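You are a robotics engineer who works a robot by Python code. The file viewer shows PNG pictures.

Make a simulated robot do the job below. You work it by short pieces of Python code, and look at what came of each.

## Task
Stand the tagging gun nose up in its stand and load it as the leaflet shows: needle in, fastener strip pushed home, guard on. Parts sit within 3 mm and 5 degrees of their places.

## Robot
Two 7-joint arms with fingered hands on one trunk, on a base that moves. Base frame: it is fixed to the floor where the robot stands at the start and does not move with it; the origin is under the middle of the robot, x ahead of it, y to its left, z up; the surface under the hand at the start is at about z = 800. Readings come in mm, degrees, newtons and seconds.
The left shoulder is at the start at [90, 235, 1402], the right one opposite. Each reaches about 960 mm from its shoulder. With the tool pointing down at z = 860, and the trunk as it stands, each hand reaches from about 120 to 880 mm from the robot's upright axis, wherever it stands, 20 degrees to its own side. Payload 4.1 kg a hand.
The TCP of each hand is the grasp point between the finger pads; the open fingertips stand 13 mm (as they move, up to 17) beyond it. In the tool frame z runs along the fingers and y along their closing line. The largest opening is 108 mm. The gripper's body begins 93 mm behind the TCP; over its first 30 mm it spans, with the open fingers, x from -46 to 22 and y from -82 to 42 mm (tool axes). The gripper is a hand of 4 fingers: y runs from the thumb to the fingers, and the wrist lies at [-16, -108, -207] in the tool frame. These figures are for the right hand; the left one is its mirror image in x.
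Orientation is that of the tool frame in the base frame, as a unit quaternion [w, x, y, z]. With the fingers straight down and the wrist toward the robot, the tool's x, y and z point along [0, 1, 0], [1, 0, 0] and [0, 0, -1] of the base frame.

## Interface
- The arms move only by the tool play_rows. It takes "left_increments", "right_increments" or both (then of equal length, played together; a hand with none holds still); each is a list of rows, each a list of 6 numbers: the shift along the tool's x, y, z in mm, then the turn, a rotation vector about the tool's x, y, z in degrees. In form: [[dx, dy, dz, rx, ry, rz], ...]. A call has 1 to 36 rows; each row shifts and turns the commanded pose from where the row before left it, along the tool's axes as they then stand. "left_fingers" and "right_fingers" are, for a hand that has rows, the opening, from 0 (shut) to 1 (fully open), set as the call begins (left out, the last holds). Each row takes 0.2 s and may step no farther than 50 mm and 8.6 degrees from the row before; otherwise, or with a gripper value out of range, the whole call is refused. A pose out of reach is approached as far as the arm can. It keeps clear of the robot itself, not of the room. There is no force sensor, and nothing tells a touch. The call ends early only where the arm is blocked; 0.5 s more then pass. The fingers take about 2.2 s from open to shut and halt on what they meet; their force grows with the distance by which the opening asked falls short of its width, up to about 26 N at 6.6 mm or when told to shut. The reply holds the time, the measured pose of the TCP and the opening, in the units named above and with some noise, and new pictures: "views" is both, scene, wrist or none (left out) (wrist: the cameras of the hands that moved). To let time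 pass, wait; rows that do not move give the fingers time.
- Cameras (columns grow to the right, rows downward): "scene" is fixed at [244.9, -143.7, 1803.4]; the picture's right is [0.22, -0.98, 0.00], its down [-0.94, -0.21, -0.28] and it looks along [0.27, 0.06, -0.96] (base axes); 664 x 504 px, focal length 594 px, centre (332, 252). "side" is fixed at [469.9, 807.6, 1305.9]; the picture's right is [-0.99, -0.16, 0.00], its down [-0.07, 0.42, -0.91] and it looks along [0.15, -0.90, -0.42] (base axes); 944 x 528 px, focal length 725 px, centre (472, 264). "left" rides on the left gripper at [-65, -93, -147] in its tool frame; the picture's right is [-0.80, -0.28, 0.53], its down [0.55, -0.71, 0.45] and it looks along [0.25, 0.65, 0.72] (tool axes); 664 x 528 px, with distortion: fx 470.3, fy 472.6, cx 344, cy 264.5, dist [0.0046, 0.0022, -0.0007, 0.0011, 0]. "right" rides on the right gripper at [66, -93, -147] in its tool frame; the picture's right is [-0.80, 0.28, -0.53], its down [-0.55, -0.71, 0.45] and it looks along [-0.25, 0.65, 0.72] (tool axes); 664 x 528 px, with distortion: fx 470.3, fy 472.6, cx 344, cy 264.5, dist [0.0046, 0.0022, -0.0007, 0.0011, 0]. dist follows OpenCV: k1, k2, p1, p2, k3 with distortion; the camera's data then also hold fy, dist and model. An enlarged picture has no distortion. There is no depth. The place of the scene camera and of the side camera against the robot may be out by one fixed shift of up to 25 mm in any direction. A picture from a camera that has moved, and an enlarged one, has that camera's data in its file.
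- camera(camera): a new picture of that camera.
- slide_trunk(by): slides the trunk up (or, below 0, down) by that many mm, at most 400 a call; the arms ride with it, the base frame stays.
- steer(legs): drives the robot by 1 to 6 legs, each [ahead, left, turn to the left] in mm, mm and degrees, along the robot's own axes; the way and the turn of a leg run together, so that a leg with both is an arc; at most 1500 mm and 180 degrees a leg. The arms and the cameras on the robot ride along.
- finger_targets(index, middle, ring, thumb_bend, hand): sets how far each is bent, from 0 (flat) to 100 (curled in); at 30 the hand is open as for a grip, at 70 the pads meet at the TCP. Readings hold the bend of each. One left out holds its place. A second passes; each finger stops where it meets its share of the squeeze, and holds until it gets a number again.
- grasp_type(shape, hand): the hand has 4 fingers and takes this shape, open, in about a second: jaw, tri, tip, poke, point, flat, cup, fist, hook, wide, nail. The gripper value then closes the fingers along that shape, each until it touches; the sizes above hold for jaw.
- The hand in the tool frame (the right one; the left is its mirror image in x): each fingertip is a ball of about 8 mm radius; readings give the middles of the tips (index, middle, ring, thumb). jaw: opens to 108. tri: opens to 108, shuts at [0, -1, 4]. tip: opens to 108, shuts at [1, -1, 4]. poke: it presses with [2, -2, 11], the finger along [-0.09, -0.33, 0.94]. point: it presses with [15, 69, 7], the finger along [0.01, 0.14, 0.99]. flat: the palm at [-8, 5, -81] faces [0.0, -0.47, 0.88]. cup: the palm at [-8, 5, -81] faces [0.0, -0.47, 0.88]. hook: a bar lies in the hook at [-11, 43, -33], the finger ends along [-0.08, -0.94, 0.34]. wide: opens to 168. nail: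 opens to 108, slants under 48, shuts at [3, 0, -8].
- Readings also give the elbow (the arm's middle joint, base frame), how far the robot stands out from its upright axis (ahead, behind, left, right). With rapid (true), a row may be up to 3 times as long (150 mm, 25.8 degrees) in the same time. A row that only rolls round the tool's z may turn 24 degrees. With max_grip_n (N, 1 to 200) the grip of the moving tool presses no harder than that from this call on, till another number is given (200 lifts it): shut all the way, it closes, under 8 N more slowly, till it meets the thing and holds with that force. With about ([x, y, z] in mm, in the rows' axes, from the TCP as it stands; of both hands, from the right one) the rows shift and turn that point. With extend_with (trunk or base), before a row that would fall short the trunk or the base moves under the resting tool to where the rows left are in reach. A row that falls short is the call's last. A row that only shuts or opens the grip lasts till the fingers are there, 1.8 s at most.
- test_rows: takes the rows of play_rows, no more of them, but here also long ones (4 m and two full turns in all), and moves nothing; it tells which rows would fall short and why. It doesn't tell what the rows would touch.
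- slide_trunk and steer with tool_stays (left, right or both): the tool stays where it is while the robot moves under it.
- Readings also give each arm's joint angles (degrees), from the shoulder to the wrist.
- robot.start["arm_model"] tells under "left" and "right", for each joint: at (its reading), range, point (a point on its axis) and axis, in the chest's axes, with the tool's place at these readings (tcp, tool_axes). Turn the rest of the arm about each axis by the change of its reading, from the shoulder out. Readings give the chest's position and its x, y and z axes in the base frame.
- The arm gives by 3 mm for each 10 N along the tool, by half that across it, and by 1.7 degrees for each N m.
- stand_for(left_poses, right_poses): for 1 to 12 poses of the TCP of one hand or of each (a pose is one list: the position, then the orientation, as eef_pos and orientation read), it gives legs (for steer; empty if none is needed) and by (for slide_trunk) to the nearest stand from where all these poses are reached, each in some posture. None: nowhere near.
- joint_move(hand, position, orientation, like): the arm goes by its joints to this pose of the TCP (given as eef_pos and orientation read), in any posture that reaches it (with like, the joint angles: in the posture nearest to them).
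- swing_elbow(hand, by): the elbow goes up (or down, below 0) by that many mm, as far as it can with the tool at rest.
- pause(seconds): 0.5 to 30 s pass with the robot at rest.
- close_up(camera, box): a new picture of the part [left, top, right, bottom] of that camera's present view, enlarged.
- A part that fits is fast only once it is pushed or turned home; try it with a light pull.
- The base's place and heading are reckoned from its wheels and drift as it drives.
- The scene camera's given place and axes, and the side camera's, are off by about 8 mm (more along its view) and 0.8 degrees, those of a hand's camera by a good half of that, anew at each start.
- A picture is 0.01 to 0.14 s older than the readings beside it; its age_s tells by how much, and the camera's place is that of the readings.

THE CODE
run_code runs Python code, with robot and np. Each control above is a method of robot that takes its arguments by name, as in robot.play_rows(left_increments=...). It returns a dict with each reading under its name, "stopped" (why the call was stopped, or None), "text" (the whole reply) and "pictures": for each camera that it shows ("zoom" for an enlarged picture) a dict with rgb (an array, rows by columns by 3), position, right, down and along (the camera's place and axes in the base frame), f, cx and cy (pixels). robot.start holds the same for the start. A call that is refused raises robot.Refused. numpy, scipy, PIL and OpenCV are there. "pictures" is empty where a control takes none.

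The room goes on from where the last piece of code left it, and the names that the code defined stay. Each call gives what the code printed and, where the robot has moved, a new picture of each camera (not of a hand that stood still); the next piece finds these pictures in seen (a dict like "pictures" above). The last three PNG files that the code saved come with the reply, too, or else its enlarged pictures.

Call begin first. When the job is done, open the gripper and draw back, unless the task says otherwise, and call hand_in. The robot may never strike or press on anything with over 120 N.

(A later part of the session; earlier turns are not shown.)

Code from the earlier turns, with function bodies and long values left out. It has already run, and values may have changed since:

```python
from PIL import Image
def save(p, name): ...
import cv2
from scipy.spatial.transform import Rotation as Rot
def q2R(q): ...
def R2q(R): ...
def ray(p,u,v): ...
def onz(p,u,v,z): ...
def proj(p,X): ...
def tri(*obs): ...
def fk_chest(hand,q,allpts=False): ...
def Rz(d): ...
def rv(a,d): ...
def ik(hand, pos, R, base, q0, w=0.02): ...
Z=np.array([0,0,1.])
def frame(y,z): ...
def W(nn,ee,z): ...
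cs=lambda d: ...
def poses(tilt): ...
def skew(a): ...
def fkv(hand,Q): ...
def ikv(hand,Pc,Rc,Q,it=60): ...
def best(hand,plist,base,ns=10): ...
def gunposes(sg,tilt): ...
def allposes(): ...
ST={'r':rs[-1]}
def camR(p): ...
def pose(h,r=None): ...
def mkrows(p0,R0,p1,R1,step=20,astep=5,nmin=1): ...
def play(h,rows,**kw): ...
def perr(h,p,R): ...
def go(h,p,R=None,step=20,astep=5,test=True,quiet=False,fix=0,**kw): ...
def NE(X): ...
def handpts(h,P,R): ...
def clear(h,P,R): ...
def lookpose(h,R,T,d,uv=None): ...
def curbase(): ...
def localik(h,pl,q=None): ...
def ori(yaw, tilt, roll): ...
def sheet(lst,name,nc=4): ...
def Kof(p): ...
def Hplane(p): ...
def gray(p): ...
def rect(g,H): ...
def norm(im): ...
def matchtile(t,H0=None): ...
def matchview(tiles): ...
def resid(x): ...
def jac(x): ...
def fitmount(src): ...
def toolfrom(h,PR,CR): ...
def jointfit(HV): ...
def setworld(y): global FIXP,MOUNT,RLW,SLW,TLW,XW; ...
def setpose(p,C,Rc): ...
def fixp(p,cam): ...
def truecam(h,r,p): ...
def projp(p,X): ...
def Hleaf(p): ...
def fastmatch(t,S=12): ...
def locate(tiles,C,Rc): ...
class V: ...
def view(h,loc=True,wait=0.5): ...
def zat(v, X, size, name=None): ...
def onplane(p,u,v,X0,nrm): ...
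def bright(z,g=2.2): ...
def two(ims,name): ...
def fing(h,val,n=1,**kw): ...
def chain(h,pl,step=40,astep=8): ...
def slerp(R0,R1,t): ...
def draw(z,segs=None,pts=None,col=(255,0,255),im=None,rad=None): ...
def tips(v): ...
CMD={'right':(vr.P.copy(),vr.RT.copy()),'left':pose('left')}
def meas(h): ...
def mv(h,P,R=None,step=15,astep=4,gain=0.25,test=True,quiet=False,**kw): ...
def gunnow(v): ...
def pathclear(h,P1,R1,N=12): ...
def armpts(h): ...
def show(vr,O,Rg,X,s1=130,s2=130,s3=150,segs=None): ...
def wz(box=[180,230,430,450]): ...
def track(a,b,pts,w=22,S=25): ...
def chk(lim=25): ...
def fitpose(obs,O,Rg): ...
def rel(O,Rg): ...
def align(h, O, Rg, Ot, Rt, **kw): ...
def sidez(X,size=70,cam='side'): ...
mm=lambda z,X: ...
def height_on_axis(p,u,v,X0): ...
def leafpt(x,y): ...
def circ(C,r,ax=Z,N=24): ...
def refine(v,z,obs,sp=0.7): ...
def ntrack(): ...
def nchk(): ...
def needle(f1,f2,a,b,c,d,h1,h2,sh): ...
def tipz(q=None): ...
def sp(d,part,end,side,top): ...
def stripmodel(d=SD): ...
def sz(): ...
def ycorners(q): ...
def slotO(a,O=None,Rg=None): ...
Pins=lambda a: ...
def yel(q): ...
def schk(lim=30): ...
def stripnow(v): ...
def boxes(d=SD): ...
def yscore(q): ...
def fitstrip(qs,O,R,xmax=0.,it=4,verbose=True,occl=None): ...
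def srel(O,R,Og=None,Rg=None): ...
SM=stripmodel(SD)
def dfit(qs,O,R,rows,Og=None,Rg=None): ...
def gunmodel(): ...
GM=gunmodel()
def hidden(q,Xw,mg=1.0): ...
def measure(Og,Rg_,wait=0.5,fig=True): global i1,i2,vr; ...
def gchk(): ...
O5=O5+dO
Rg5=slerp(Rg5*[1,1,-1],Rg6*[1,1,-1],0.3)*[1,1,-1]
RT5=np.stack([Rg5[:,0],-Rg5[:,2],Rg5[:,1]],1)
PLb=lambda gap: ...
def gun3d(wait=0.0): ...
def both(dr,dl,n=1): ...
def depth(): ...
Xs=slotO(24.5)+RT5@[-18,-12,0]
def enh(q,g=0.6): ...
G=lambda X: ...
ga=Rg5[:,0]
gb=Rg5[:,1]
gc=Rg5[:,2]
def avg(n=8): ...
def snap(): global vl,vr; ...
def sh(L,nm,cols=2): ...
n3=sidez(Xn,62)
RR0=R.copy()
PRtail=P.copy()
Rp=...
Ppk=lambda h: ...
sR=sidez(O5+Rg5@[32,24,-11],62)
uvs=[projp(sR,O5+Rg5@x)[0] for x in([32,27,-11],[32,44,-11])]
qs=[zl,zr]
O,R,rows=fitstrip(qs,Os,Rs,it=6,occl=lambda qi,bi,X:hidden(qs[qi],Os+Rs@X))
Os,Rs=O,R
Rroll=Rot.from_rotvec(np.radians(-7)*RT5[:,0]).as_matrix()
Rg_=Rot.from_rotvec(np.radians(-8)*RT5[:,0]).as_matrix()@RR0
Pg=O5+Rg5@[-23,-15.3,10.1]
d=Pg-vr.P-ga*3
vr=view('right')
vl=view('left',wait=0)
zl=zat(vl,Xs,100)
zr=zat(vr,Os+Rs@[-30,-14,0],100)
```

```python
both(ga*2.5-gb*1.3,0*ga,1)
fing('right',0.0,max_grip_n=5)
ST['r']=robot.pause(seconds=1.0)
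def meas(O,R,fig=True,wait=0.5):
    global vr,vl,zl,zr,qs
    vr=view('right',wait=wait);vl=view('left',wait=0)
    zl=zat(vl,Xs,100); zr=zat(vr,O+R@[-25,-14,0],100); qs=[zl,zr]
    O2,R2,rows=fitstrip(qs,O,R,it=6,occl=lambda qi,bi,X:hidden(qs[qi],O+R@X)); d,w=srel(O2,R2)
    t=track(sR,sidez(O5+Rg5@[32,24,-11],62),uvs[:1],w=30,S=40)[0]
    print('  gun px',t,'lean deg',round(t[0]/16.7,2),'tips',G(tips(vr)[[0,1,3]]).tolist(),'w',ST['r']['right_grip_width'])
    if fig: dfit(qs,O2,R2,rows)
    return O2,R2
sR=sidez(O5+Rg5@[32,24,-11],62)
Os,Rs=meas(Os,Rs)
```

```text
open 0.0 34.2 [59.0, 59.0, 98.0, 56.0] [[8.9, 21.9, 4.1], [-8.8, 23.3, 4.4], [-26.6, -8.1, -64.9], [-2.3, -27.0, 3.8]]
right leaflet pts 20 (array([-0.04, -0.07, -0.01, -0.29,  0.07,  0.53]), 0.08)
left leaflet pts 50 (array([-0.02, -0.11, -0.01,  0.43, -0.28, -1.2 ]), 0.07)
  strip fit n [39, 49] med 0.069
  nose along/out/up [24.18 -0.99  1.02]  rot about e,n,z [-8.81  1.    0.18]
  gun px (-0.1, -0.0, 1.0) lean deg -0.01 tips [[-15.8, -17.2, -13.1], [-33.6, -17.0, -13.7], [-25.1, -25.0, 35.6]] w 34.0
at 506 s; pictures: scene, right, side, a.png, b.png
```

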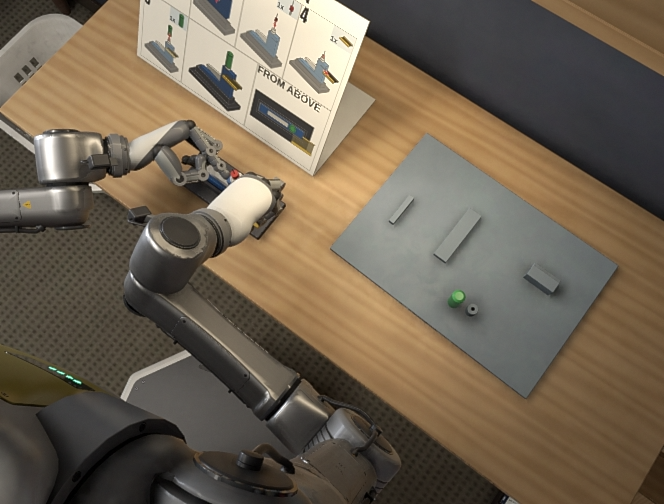

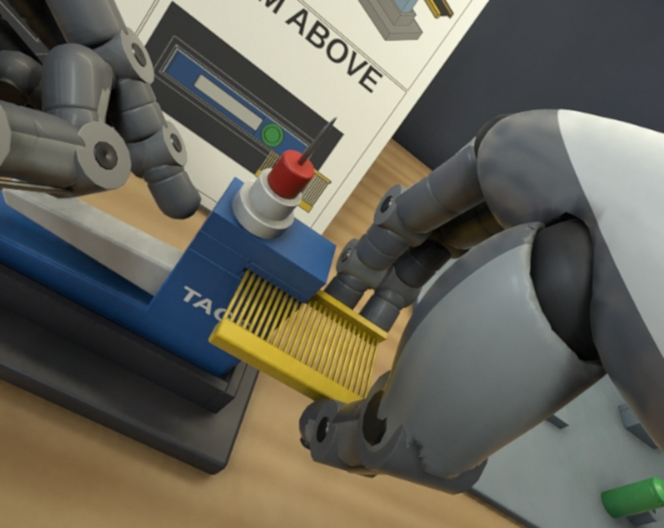

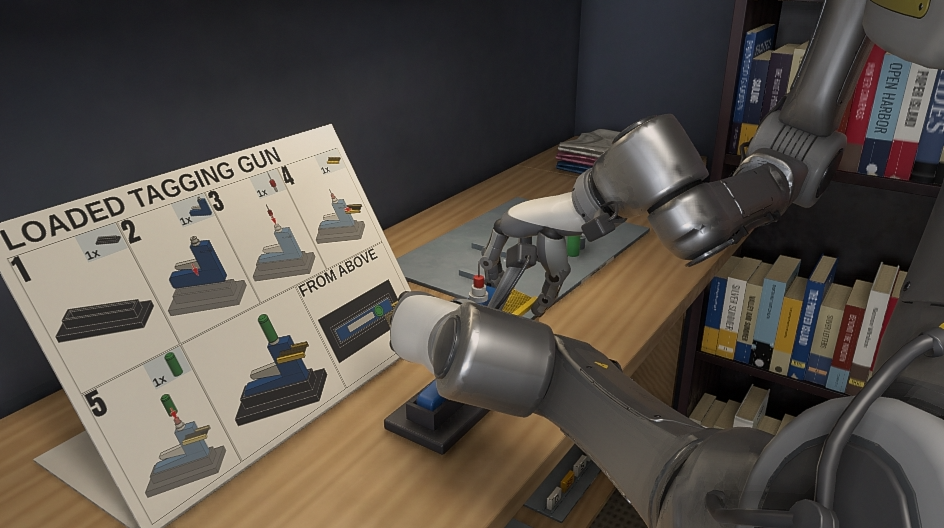

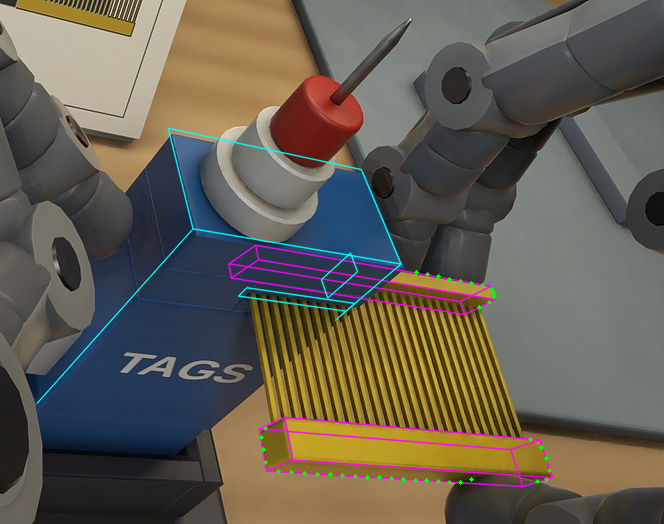

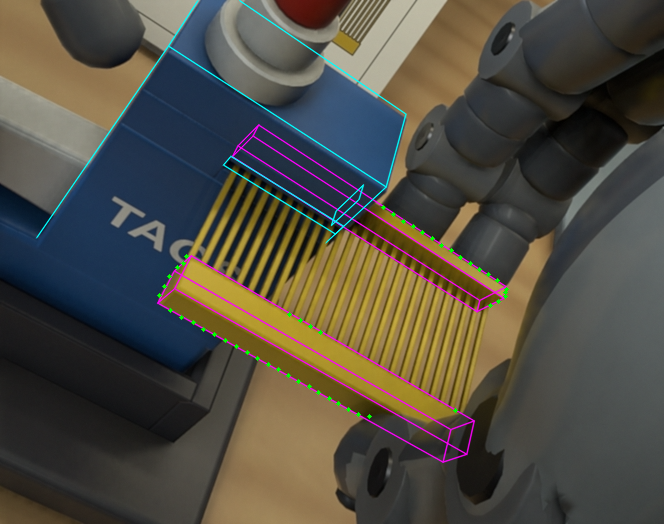

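```python
sR=n3
def rollby(deg,C,d=np.zeros(3),astep=1.5):
    global Os,Rs
    D=Rot.from_rotvec(np.radians(deg)*ga).as_matrix();P,R=CMD['right']
    mv('right',C+D@(P-C)+d,D@R,gain=0,test=False,step=2,astep=astep)
    Os=C+D@(Os-C)+d;Rs=D@Rs
print(ga@RT5[:,0])
rollby(8.5,Os+Rs@[-35,0,0],-gc*0.6-gb*0.2-ga*0.5)
Os,Rs=meas(Os,Rs)
```

```text
1.0
right at [535.1  50.8 900.2] err [ 0.74  1.27 -2.07] [-0.07 -0.2   0.06] q [8, 12, -61, 111, -26, -99, 77] w 33.0
right leaflet pts 19 (array([-0.04, -0.04, -0.08, -0.68, -0.37, -0.13]), 0.07)
left leaflet pts 50 (array([-0.02, -0.11, -0.02,  0.42, -0.25, -1.18]), 0.07)
  strip fit n [37, 53] med 0.068
  nose along/out/up [24.6   0.12 -0.42]  rot about e,n,z [-0.61 -0.23  0.11]
  gun px (0.7, 2.3, 0.97) lean deg 0.04 tips [[-13.7, -19.2, -14.0], [-33.2, -18.1, -14.5], [-24.7, -19.3, 35.5]] w 32.9
at 509 s; pictures: scene, right, side, a.png, b.png
```

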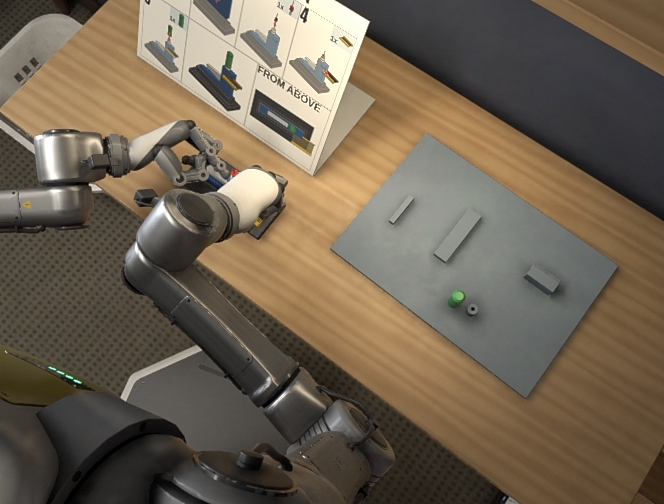

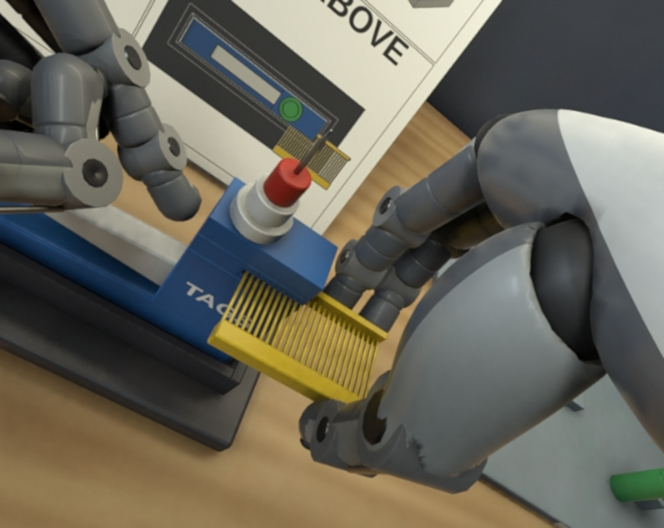

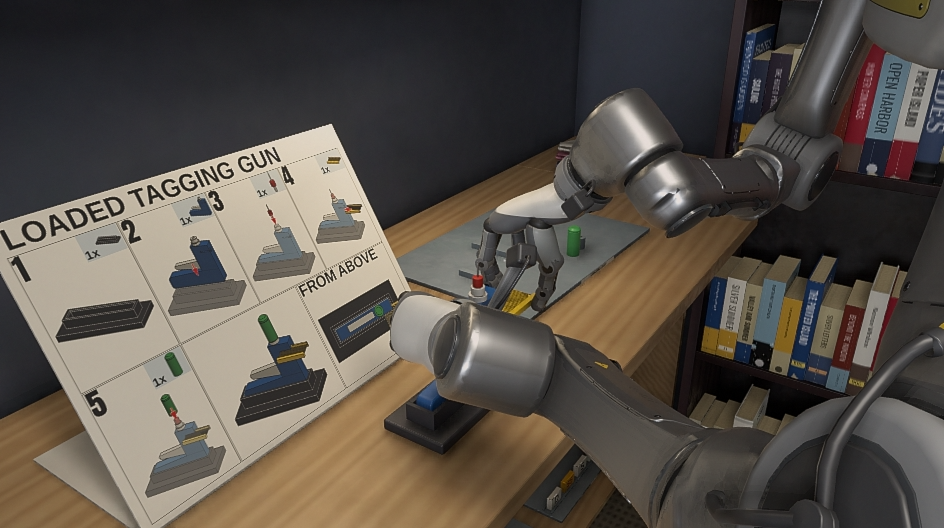

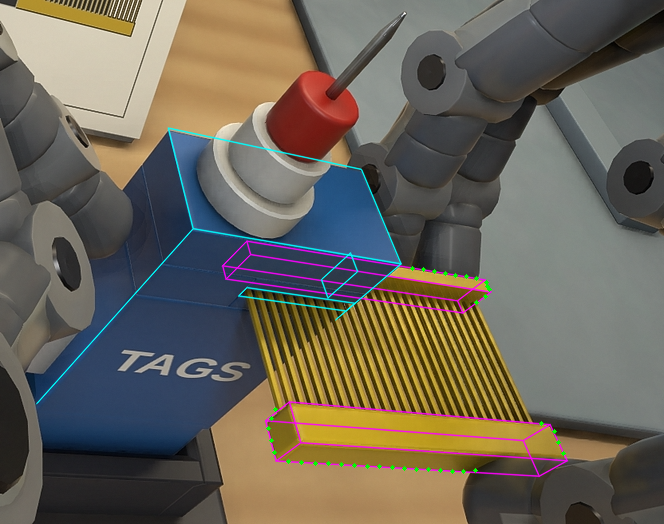

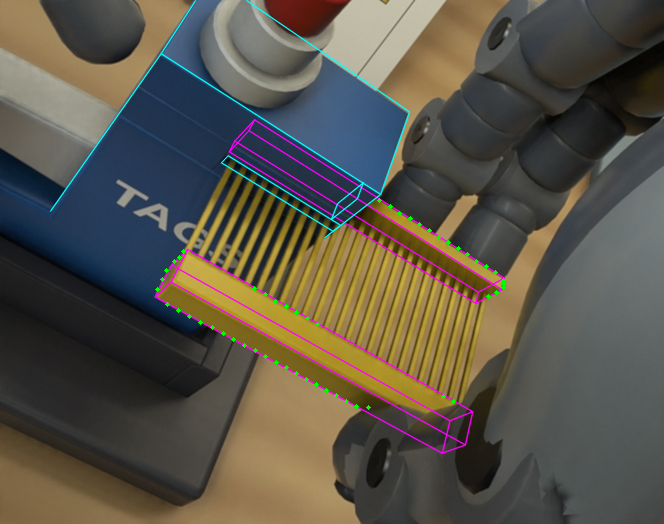

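```python
print('left tip',G(tips(vl)[0]))
fing('right',0.0,max_grip_n=16)
both(0*ga,-ga*2.6,2)
e0=avg(6);PR0=CMD['right'][0].copy();PL0=CMD['left'][0].copy()
Os,Rs=meas(Os,Rs,fig=False,wait=0);print('left tip',G(tips(vl)[0]))
for k in range(2):
    both(ga*1.0,-ga*1.8,2); e=avg(6); print(k,'give R',np.round(e[0]-e0[0],2),'L',np.round(e[1]-e0[1],2))
    Os,Rs=meas(Os,Rs,fig=True,wait=0);print('left tip',G(tips(vl)[0]))
```

```text
left tip [ 57.3 -13.6 -10.2]
open 0.0 32.3 [60.0, 59.0, 100.0, 56.0] [[9.5, 21.0, 4.2], [-9.4, 22.3, 3.8], [-27.1, -5.2, -70.3], [-1.8, -25.7, 2.5]]
  err R [ 1.44 -2.15 -0.15] L [ 1.3  -1.15 -0.73] tips [8.7, 21.0, 3.4] [-2.7, 0.1, 2.5]
right leaflet pts 19 (array([-0.06, -0.03, -0.02, -0.62, -0.22, -0.1 ]), 0.07)
left leaflet pts 48 (array([-0.03, -0.11,  0.01,  0.5 ,  0.55, -0.31]), 0.07)
  strip fit n [36, 50] med 0.065
  nose along/out/up [24.84  0.18 -0.01]  rot about e,n,z [-0.29 -0.27 -0.03]
  gun px (0.9, 2.3, 0.97) lean deg 0.05 tips [[-15.5, -17.6, -12.9], [-33.7, -17.5, -13.4], [-24.1, -17.9, 34.2]] w 32.1
left tip [ 54.9 -14.4 -10.4]
  err R [ 0.27 -2.12 -0.22] L [ 2.67 -0.02  0.38] tips [8.7, 21.0, 3.4] [-2.0, 0.8, 3.2]
0 give R [-1.17  0.03 -0.08] L [1.37 1.12 1.12]
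right leaflet pts 19 (array([-0.07, -0.02, -0.03, -0.66, -0.24, -0.08]), 0.07)
left leaflet pts 48 (array([-0.02, -0.12, -0.07,  0.51, -0.19, -0.32]), 0.07)
  strip fit n [35, 48] med 0.06
  nose along/out/up [24.43  0.46  0.93]  rot about e,n,z [ 0.11  1.19 -0.27]
  gun px (-0.3, 0.7, 0.97) lean deg -0.02 tips [[-15.7, -17.6, -12.9], [-33.8, -17.5, -13.5], [-24.3, -17.9, 34.2]] w 31.5
left tip [ 53.6 -15.  -10.7]
  err R [-0.44 -1.87 -0.06] L [2.84 0.25 0.23] tips [8.6, 21.4, 5.0] [-3.1, 0.5, 2.8]
1 give R [-1.88  0.28  0.09] L [1.54 1.39 0.96]
right leaflet pts 20 (array([-0.04, -0.05, -0.02, -1.05,  0.15,  0.58]), 0.07)
left leaflet pts 49 (array([-0.1 , -0.15,  0.01,  0.89,  1.13, -0.51]), 0.07)
  strip fit n [36, 48] med 0.048
  nose along/out/up [23.87  1.04  0.9 ]  rot about e,n,z [-0.53  0.56 -1.16]
  gun px (-3.2, -2.9, 0.97) lean deg -0.19 tips [[-15.7, -18.7, -13.3], [-33.6, -17.1, -13.1], [-24.7, -18.7, 34.6]] w 30.6
left tip [ 52.9 -13.6 -11. ]
at 522 s; pictures: scene, left, side, a.png, b.png
```

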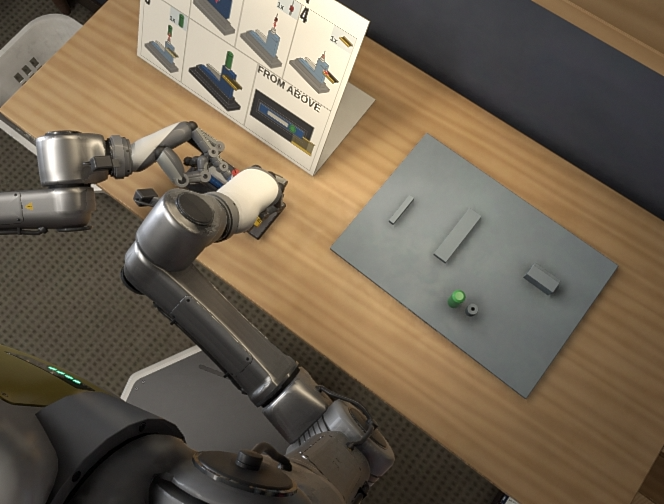

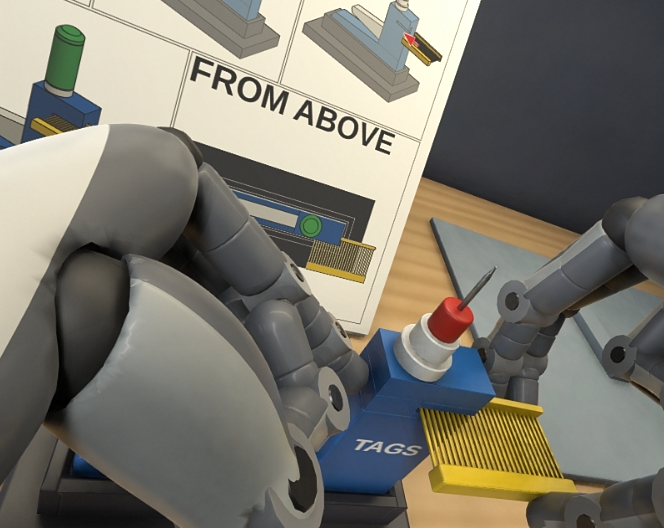

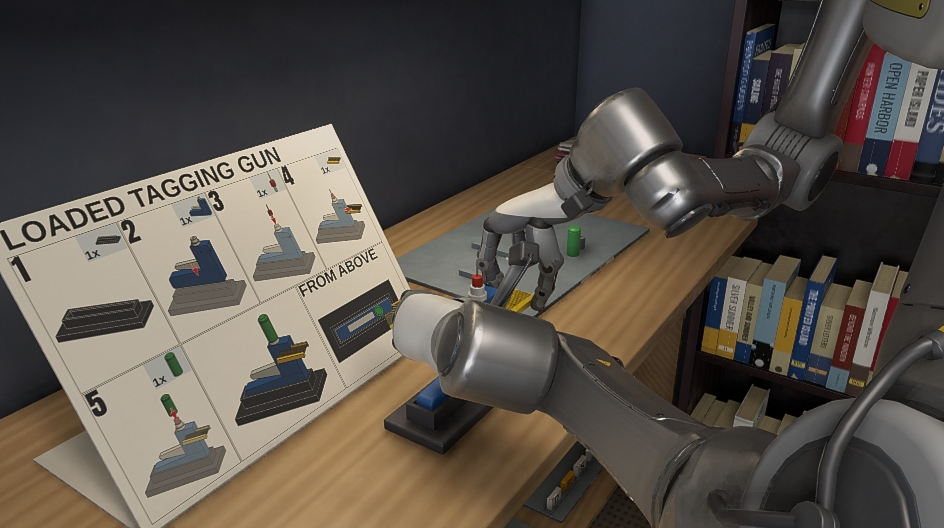

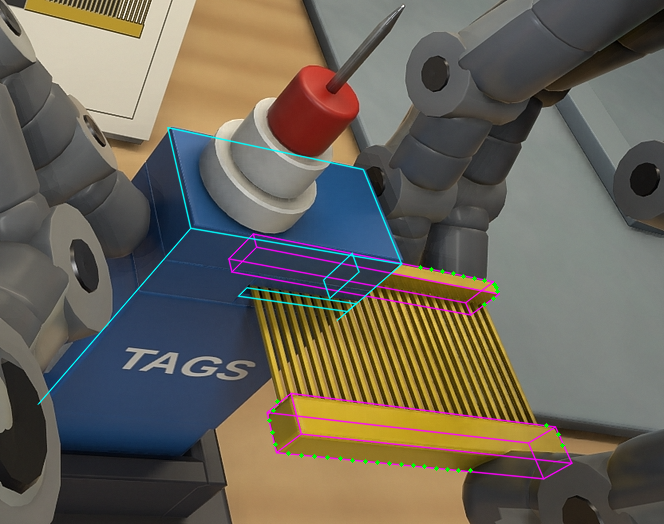

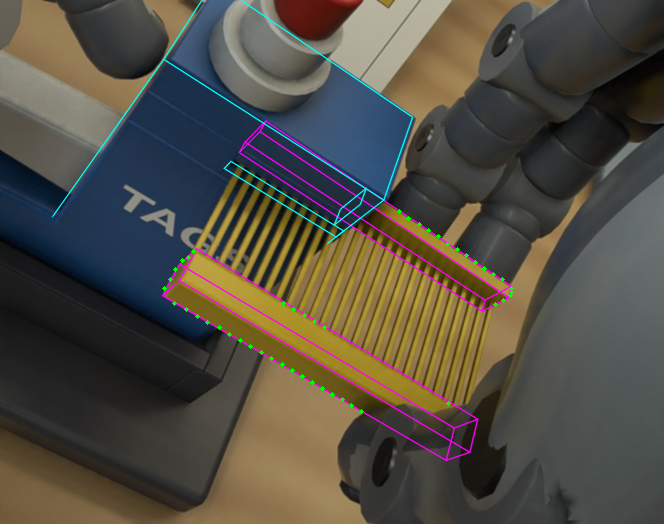

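```python
gaps=[zat(vr,O5+Rg5@[22,-16,3],26)];full=[zr]
for k in range(3):
    both(ga*1.3,-ga*1.4,2); e=avg(6); print(k,'give R',np.round(e[0]-e0[0],2),'L',np.round(e[1]-e0[1],2))
    Os,Rs=meas(Os,Rs,fig=False,wait=0);print('left tip',G(tips(vl)[0]))
    gaps.append(zat(vr,O5+Rg5@[22,-16,3],26));full.append(zr)
    if G(tips(vr)[0])[0]>-12.5 or abs(e[0][0]-e0[0][0])>4.2: break
sh(gaps,'a.png');sh(full,'b.png');save(zl,'c.png')
```

```text
err R [-0.36 -1.14  0.51] L [ 5.22 -0.17 -0.2 ] tips [10.0, 20.4, 4.5] [-2.3, -0.2, 2.7]
0 give R [-1.8   1.02  0.65] L [3.92 0.97 0.53]
right leaflet pts 20 (array([ 0.03, -0.09, -0.1 , -1.03, -0.37, -0.28]), 0.07)
left leaflet pts 48 (array([-0.03, -0.13,  0.01,  0.98, -0.58, -0.24]), 0.07)
  strip fit n [36, 48] med 0.076
  nose along/out/up [24.09  1.51  1.04]  rot about e,n,z [-0.18  0.83 -1.94]
  gun px (-8.5, -4.2, 0.97) lean deg -0.51 tips [[-13.2, -18.7, -12.5], [-33.2, -17.5, -13.3], [-22.6, -18.3, 35.5]] w 31.5
left tip [ 52.3 -14.4 -10.3]
  err R [-2.22 -0.87 -0.44] L [ 5.15 -0.39 -0.34] tips [8.4, 22.8, 5.0] [-2.5, 3.3, 4.5]
1 give R [-3.66  1.28 -0.3 ] L [3.84 0.76 0.4 ]
right leaflet pts 20 (array([-0.02, -0.12, -0.08,  0.27, -0.31,  0.2 ]), 0.07)
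left leaflet pts 48 (array([-0.11, -0.17,  0.03,  0.48,  0.46, -0.54]), 0.07)
  strip fit n [37, 48] med 0.088
  nose along/out/up [23.92  3.27  0.73]  rot about e,n,z [ 0.98  1.45 -2.44]
  gun px (-25.4, -9.4, 0.96) lean deg -1.52 tips [[-14.5, -19.4, -15.7], [-32.1, -18.0, -12.5], [-22.7, -18.7, 33.6]] w 30.2
left tip [ 51.3 -14.8 -13. ]
  err R [-2.99 -0.77 -0.04] L [ 6.96 -1.04 -0.61] tips [8.4, 22.8, 5.0] [-1.9, 2.9, 4.0]
2 give R [-4.43  1.38  0.11] L [5.66 0.1  0.13]
right leaflet pts 20 (array([ 0.02, -0.03, -0.06, -0.05,  0.18, -1.19]), 0.07)
left leaflet pts 50 (array([-0.08, -0.19,  0.01,  0.42,  0.38, -0.5 ]), 0.07)
  strip fit n [37, 47] med 0.061
  nose along/out/up [23.81  3.17  0.85]  rot about e,n,z [ 0.9   2.17 -2.62]
  gun px (-24.0, -9.2, 0.96) lean deg -1.44 tips [[-14.0, -20.1, -15.2], [-31.6, -18.7, -12.1], [-22.4, -19.1, 34.0]] w 30.6
left tip [ 51.7 -15.4 -12.9]
at 534 s; pictures: scene, side, a.png, b.png, c.png
```

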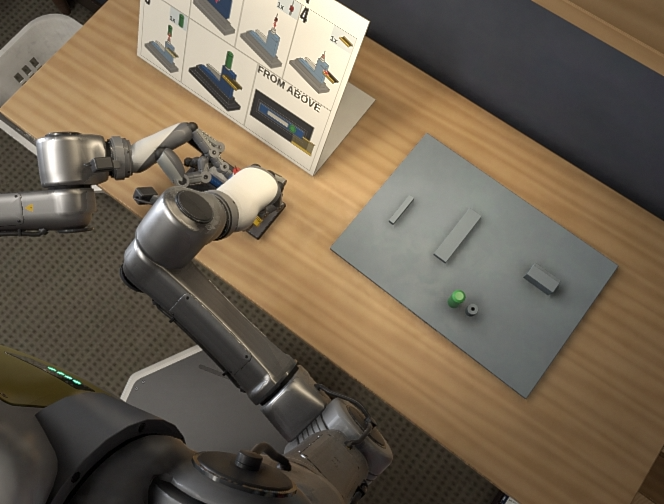

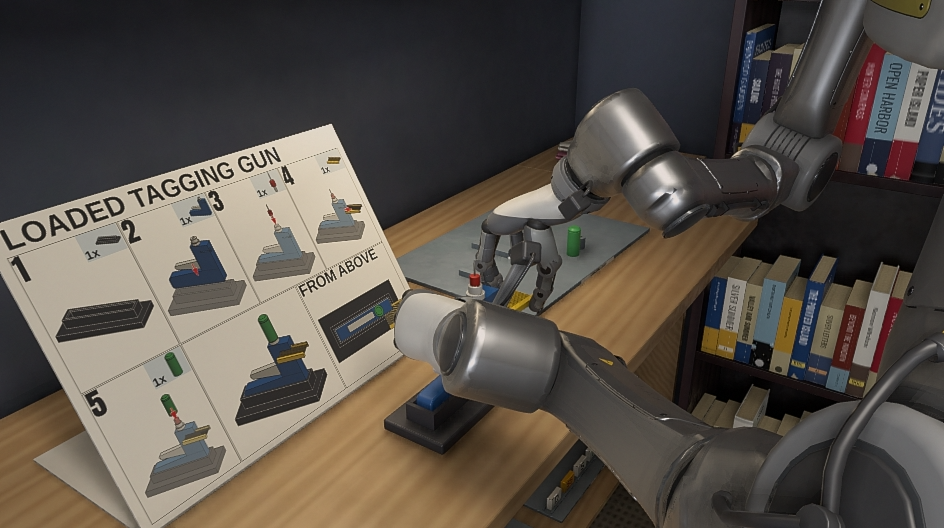

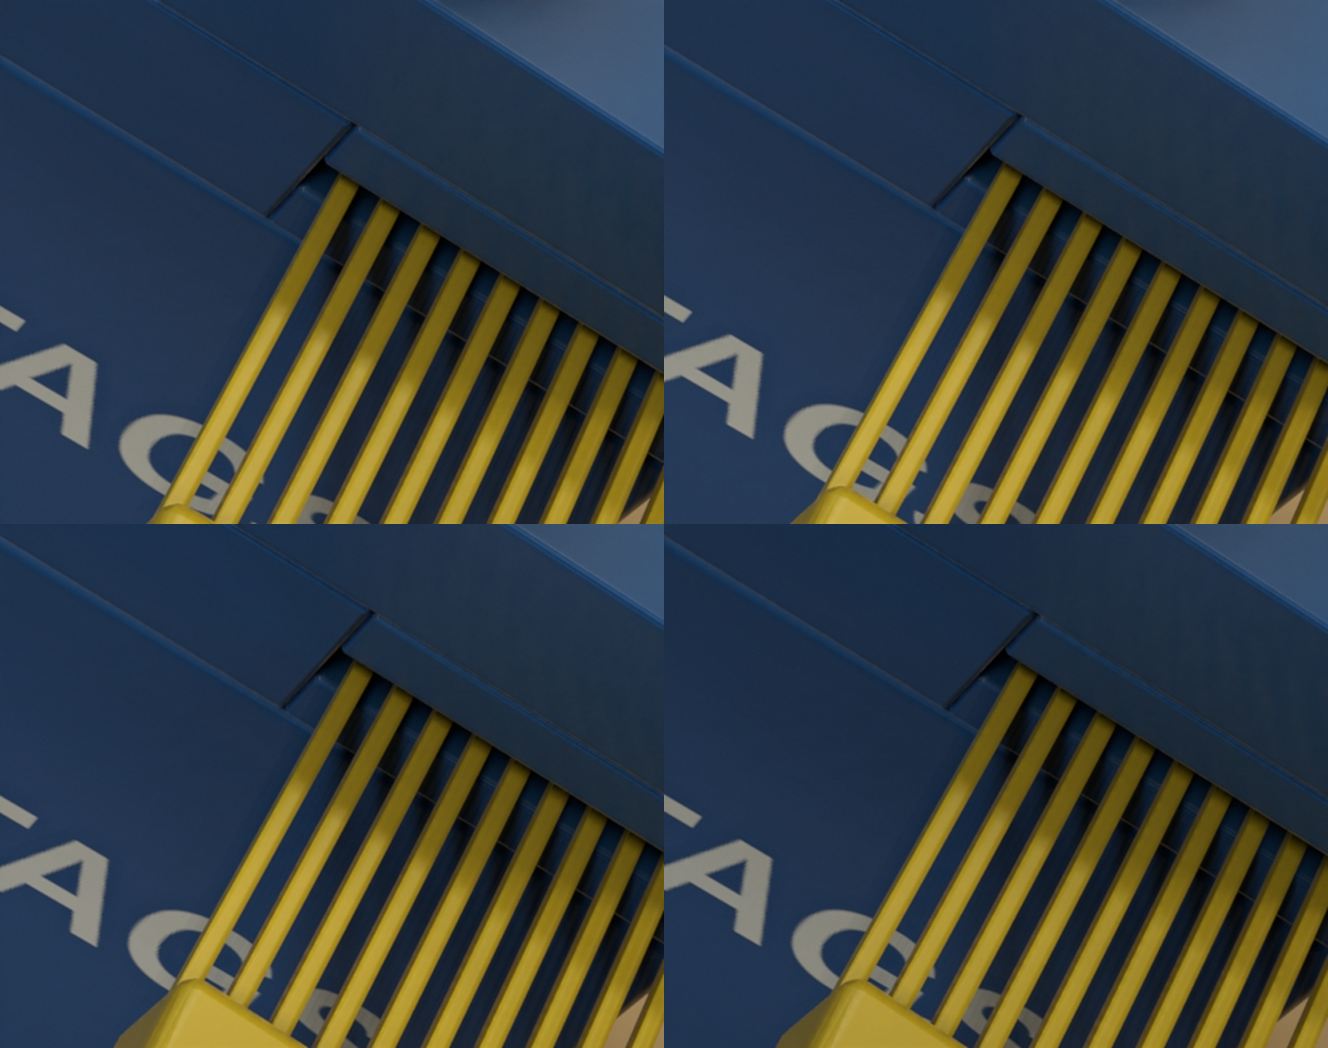

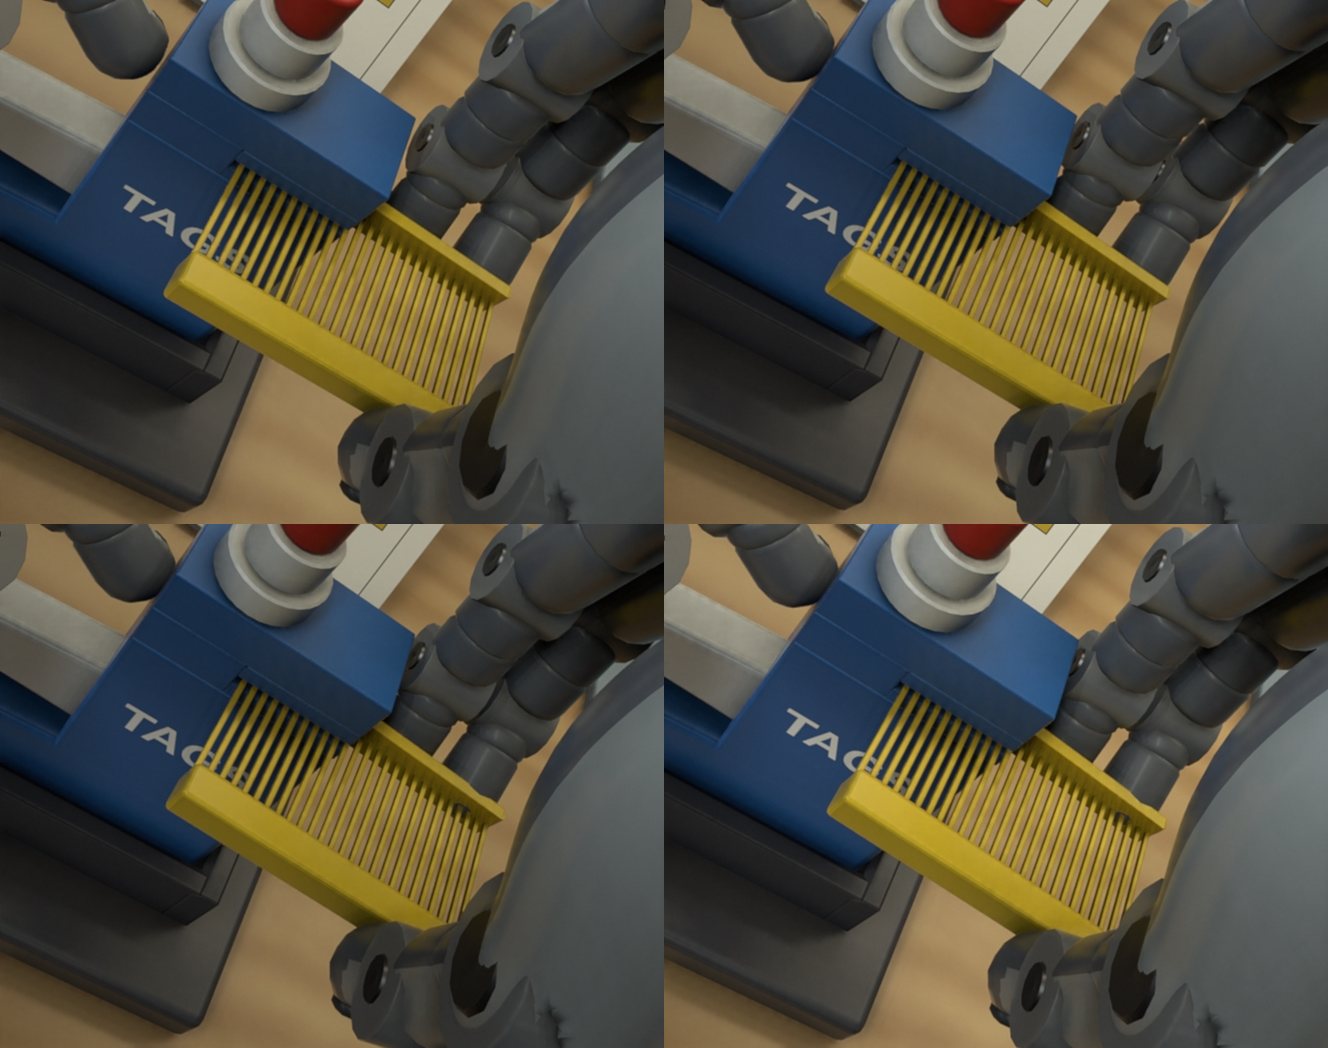

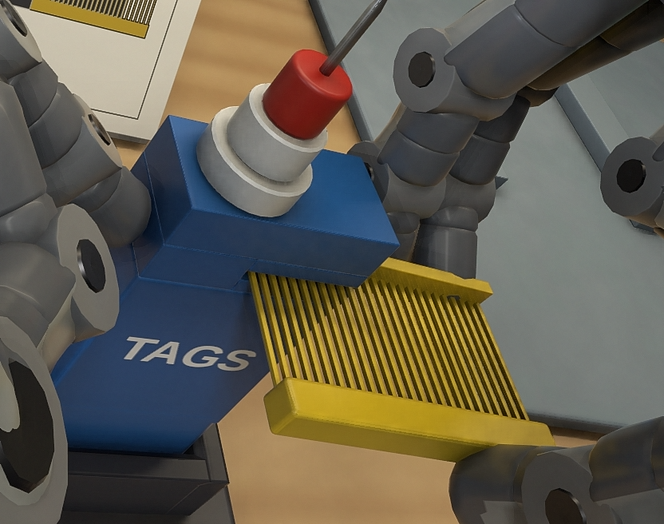

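```python
print((CMD['right'][0]-PR0)@Rg5,(CMD['left'][0]-PL0)@Rg5)
both(-ga*3.2,ga*7.3,6)
e=avg(5);print('give R',np.round(e[0]-e0[0],2),'L',np.round(e[1]-e0[1],2))
Os,Rs=meas(Os,Rs,fig=False,wait=0); g0=zat(vr,O5+Rg5@[22,-16,3],26);f0=zr
fing('right',0.0,max_grip_n=4)
fing('right',0.45)
Os,Rs=meas(Os,Rs,fig=True,wait=1); g1_=zat(vr,O5+Rg5@[22,-16,3],26)
sh([g0,g1_,f0,zr],'c.png')
```

```text
[ 5.9 -0.   0. ] [-7.8 -0.  -0. ]
  err R [ 0.26 -1.17  0.51] L [ 1.09  0.32 -0.32] tips [10.3, 22.9, 4.8] [-1.5, 1.5, 3.8]
give R [-1.18  0.98  0.66] L [-0.21  1.46  0.42]
right leaflet pts 20 (array([-0.05,  0.03, -0.03, -0.35, -0.13, -0.89]), 0.08)
left leaflet pts 49 (array([-0.06, -0.12,  0.02,  1.5 ,  0.63, -0.69]), 0.08)
  strip fit n [36, 47] med 0.074
  nose along/out/up [24.93  1.55  1.11]  rot about e,n,z [ 0.68  2.34 -1.25]
  gun px (-12.5, -2.8, 0.97) lean deg -0.75 tips [[-12.2, -19.9, -15.0], [-31.7, -18.8, -11.7], [-22.7, -19.1, 34.4]] w 30.5
open 0.0 32.1 [59.0, 60.0, 100.0, 55.0] [[10.4, 22.2, 4.5], [-8.6, 22.4, 3.9], [-26.2, -4.7, -71.1], [-1.8, -26.9, 3.1]]
open 0.45 48.6 [52.0, 52.0, 95.0, 51.0] [[10.2, 32.0, 3.9], [-8.8, 32.2, 4.0], [-26.8, -7.7, -59.9], [-3.7, -33.2, 2.5]]
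right leaflet pts 21 (array([-0.05, -0.04, -0.04, -0.57,  0.22, -0.37]), 0.07)
left leaflet pts 49 (array([-0.07, -0.11,  0.01,  1.5 ,  0.71, -0.71]), 0.07)
  strip fit n [42, 63] med 0.059
  nose along/out/up [23.78  1.14 -1.81]  rot about e,n,z [-8.34 -1.4  -0.56]
  gun px (0.1, 3.3, 0.6) lean deg 0.01 tips [[-12.0, -19.0, -24.3], [-31.0, -18.6, -23.8], [-23.6, -19.0, 41.4]] w 48.6
at 542 s; pictures: scene, right, side, a.png, b.png, c.png
```

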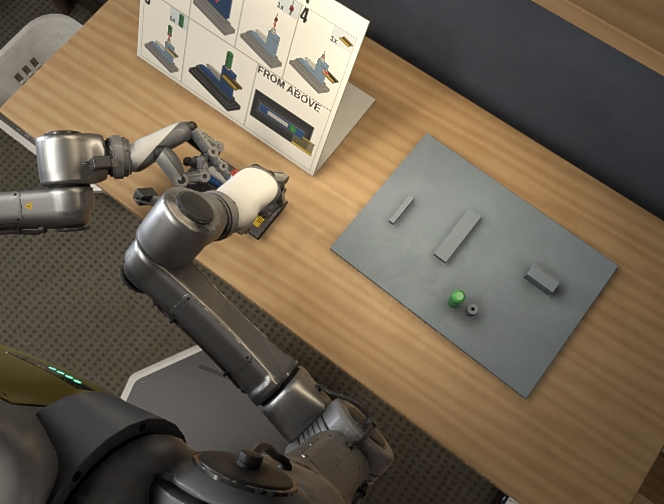

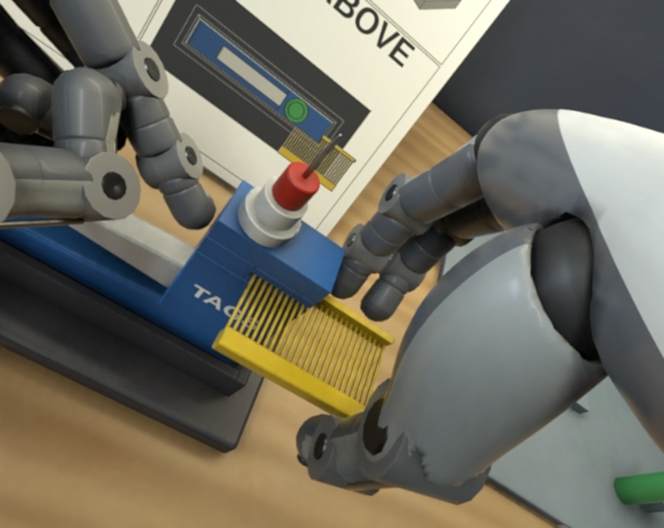

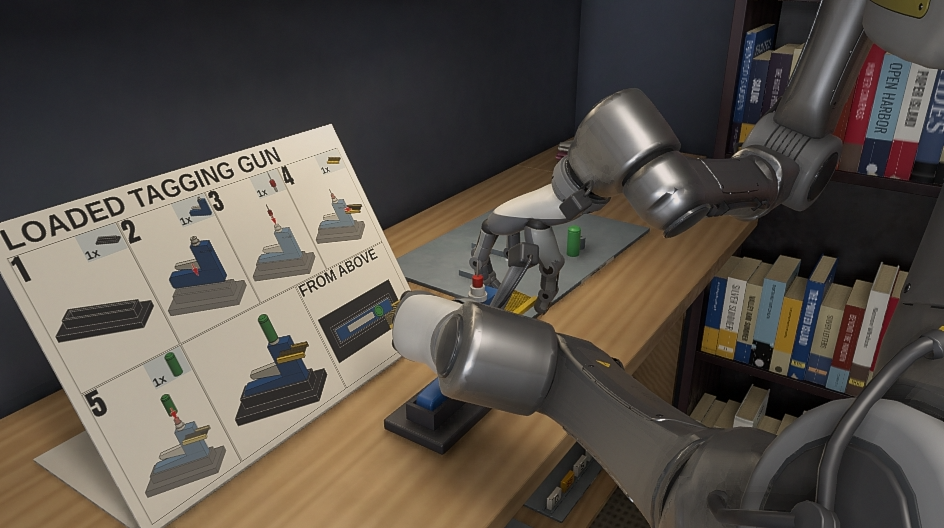

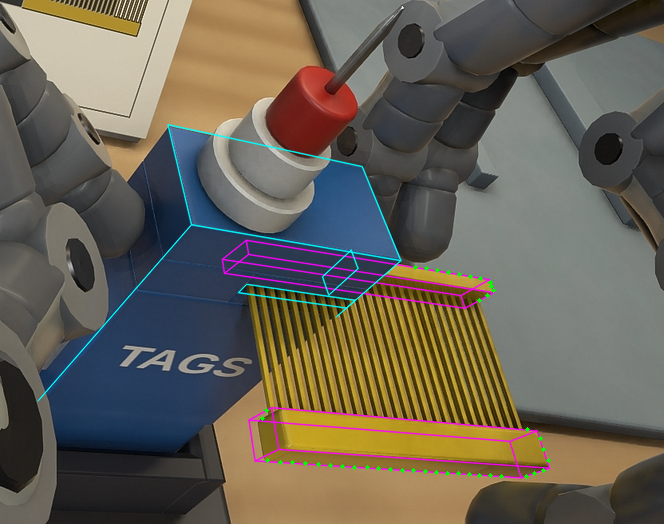

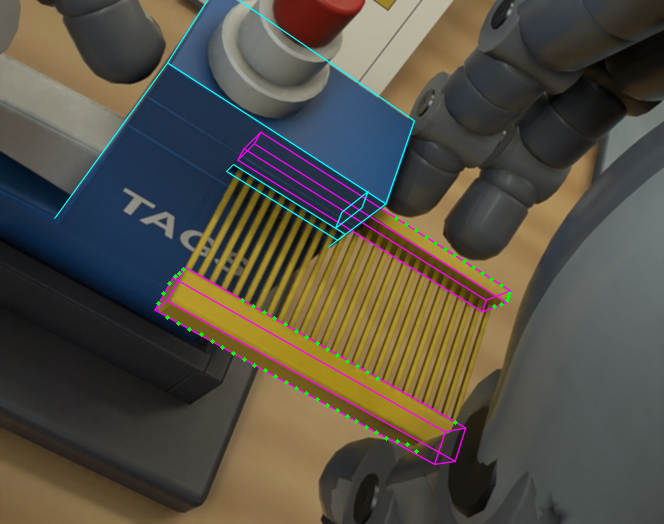

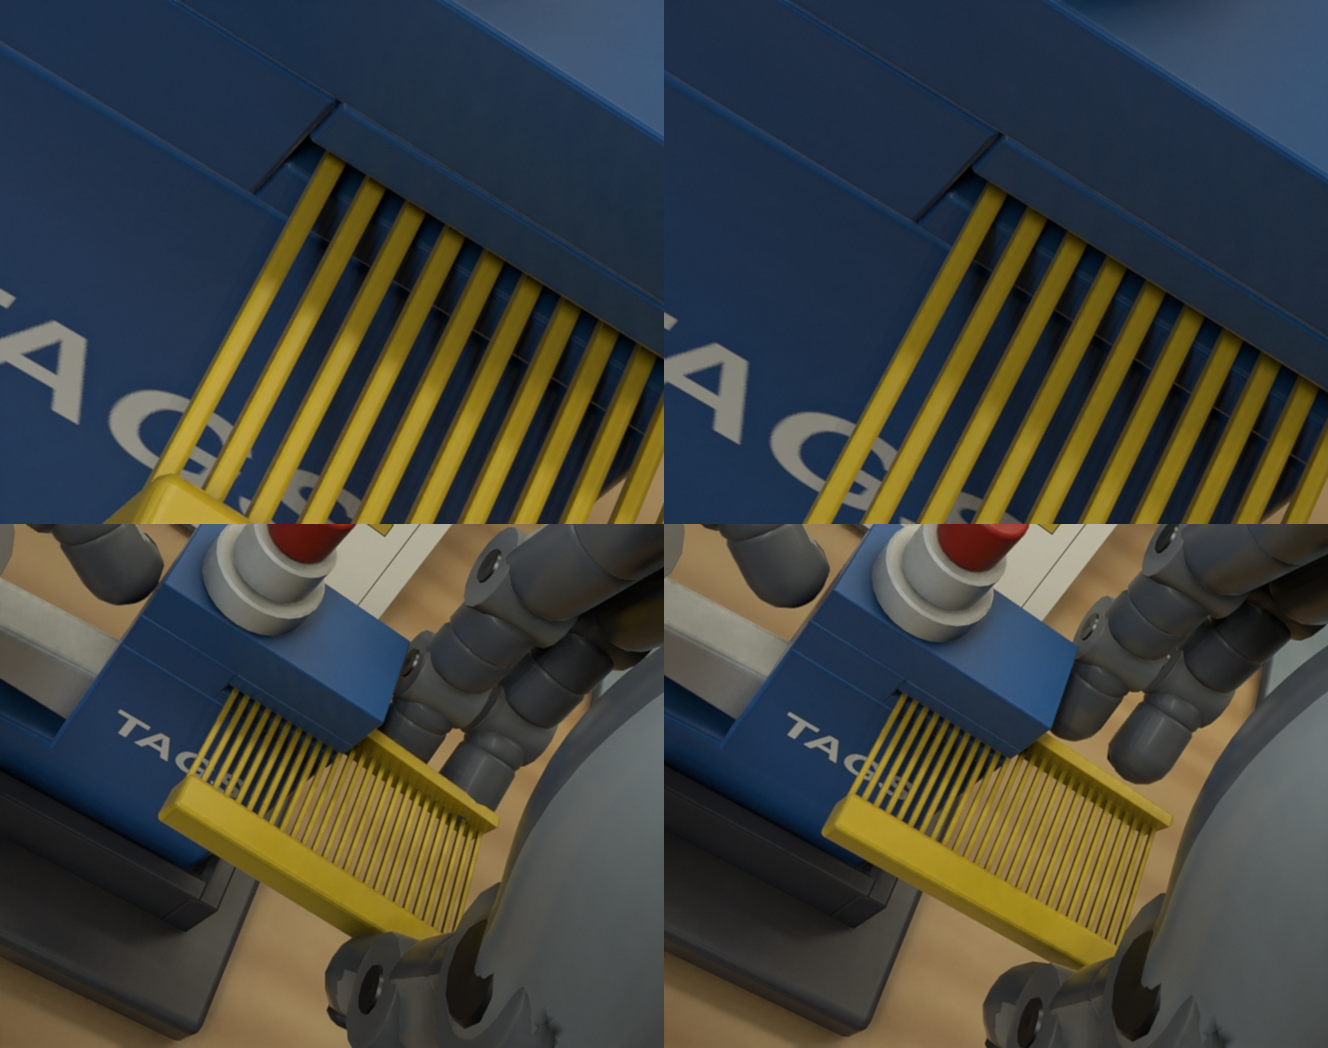

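```python
both(-ga*5,ga*3,3)
vr=view('right');vl=view('left',wait=0)
cW=XW.mean(0);U,S_,Vt=np.linalg.svd(XW-cW);nW=Vt[2];print(S_,nW)
ex=np.array([0.415,0.91,0]);ex=-(ex-nW*(ex@nW));ex/=np.linalg.norm(ex);ey=np.cross(nW,ex);ey*=-np.sign(ey[2])
def rect(q,C,ux,uy,w,h,s):
    xs=(np.arange(int(w*s))+0.5)/s-w/2;ys=(np.arange(int(h*s))+0.5)/s-h/2
    Xg=C+xs[None,:,None]*ux+ys[:,None,None]*uy;uv=projp(q,Xg.reshape(-1,3)).reshape(len(ys),len(xs),2)-0.5
    return cv2.remap(q['rgb'],uv[...,0].astype(np.float32),uv[...,1].astype(np.float32),cv2.INTER_CUBIC)
def hit(q,u,v):
    d=q['along']+q['right']*(u-q['cx'])/q['f']+q['down']*(v-q['cy'])/q['f'];return q['position']+d*((cW-q['position'])@nW)/(d@nW)
Cf=hit(vl.p,338,258)
q=zat(vl,Cf,50);im=rect(q,Cf,ex,ey,60,44,20);Image.fromarray(im).save('a.png');LFim=im
qr=zat(vl,Os+Rs@[-31,-16,0],62);im=rect(qr,Os+Rs@[-31,-16,0.6],-Rs[:,0],-Rs[:,1],75,50,16);Image.fromarray(im).save('b.png')
qr2=zat(vr,Os+Rs@[-31,-16,0],70);im=rect(qr2,Os+Rs@[-31,-16,0.6],-Rs[:,0],-Rs[:,1],75,50,16);Image.fromarray(im).save('c.png')
```

```text
right leaflet pts 18 (array([-0.04,  0.02, -0.04, -0.53, -0.04, -0.25]), 0.08)
left leaflet pts 50 (array([-0.02, -0.1 ,  0.04, -0.71,  0.87, -1.19]), 0.07)
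[1487.84 1190.5     0.  ] [-0.79  0.36  0.5 ]
at 543 s; pictures: scene, right, side, a.png, b.png, c.png
```

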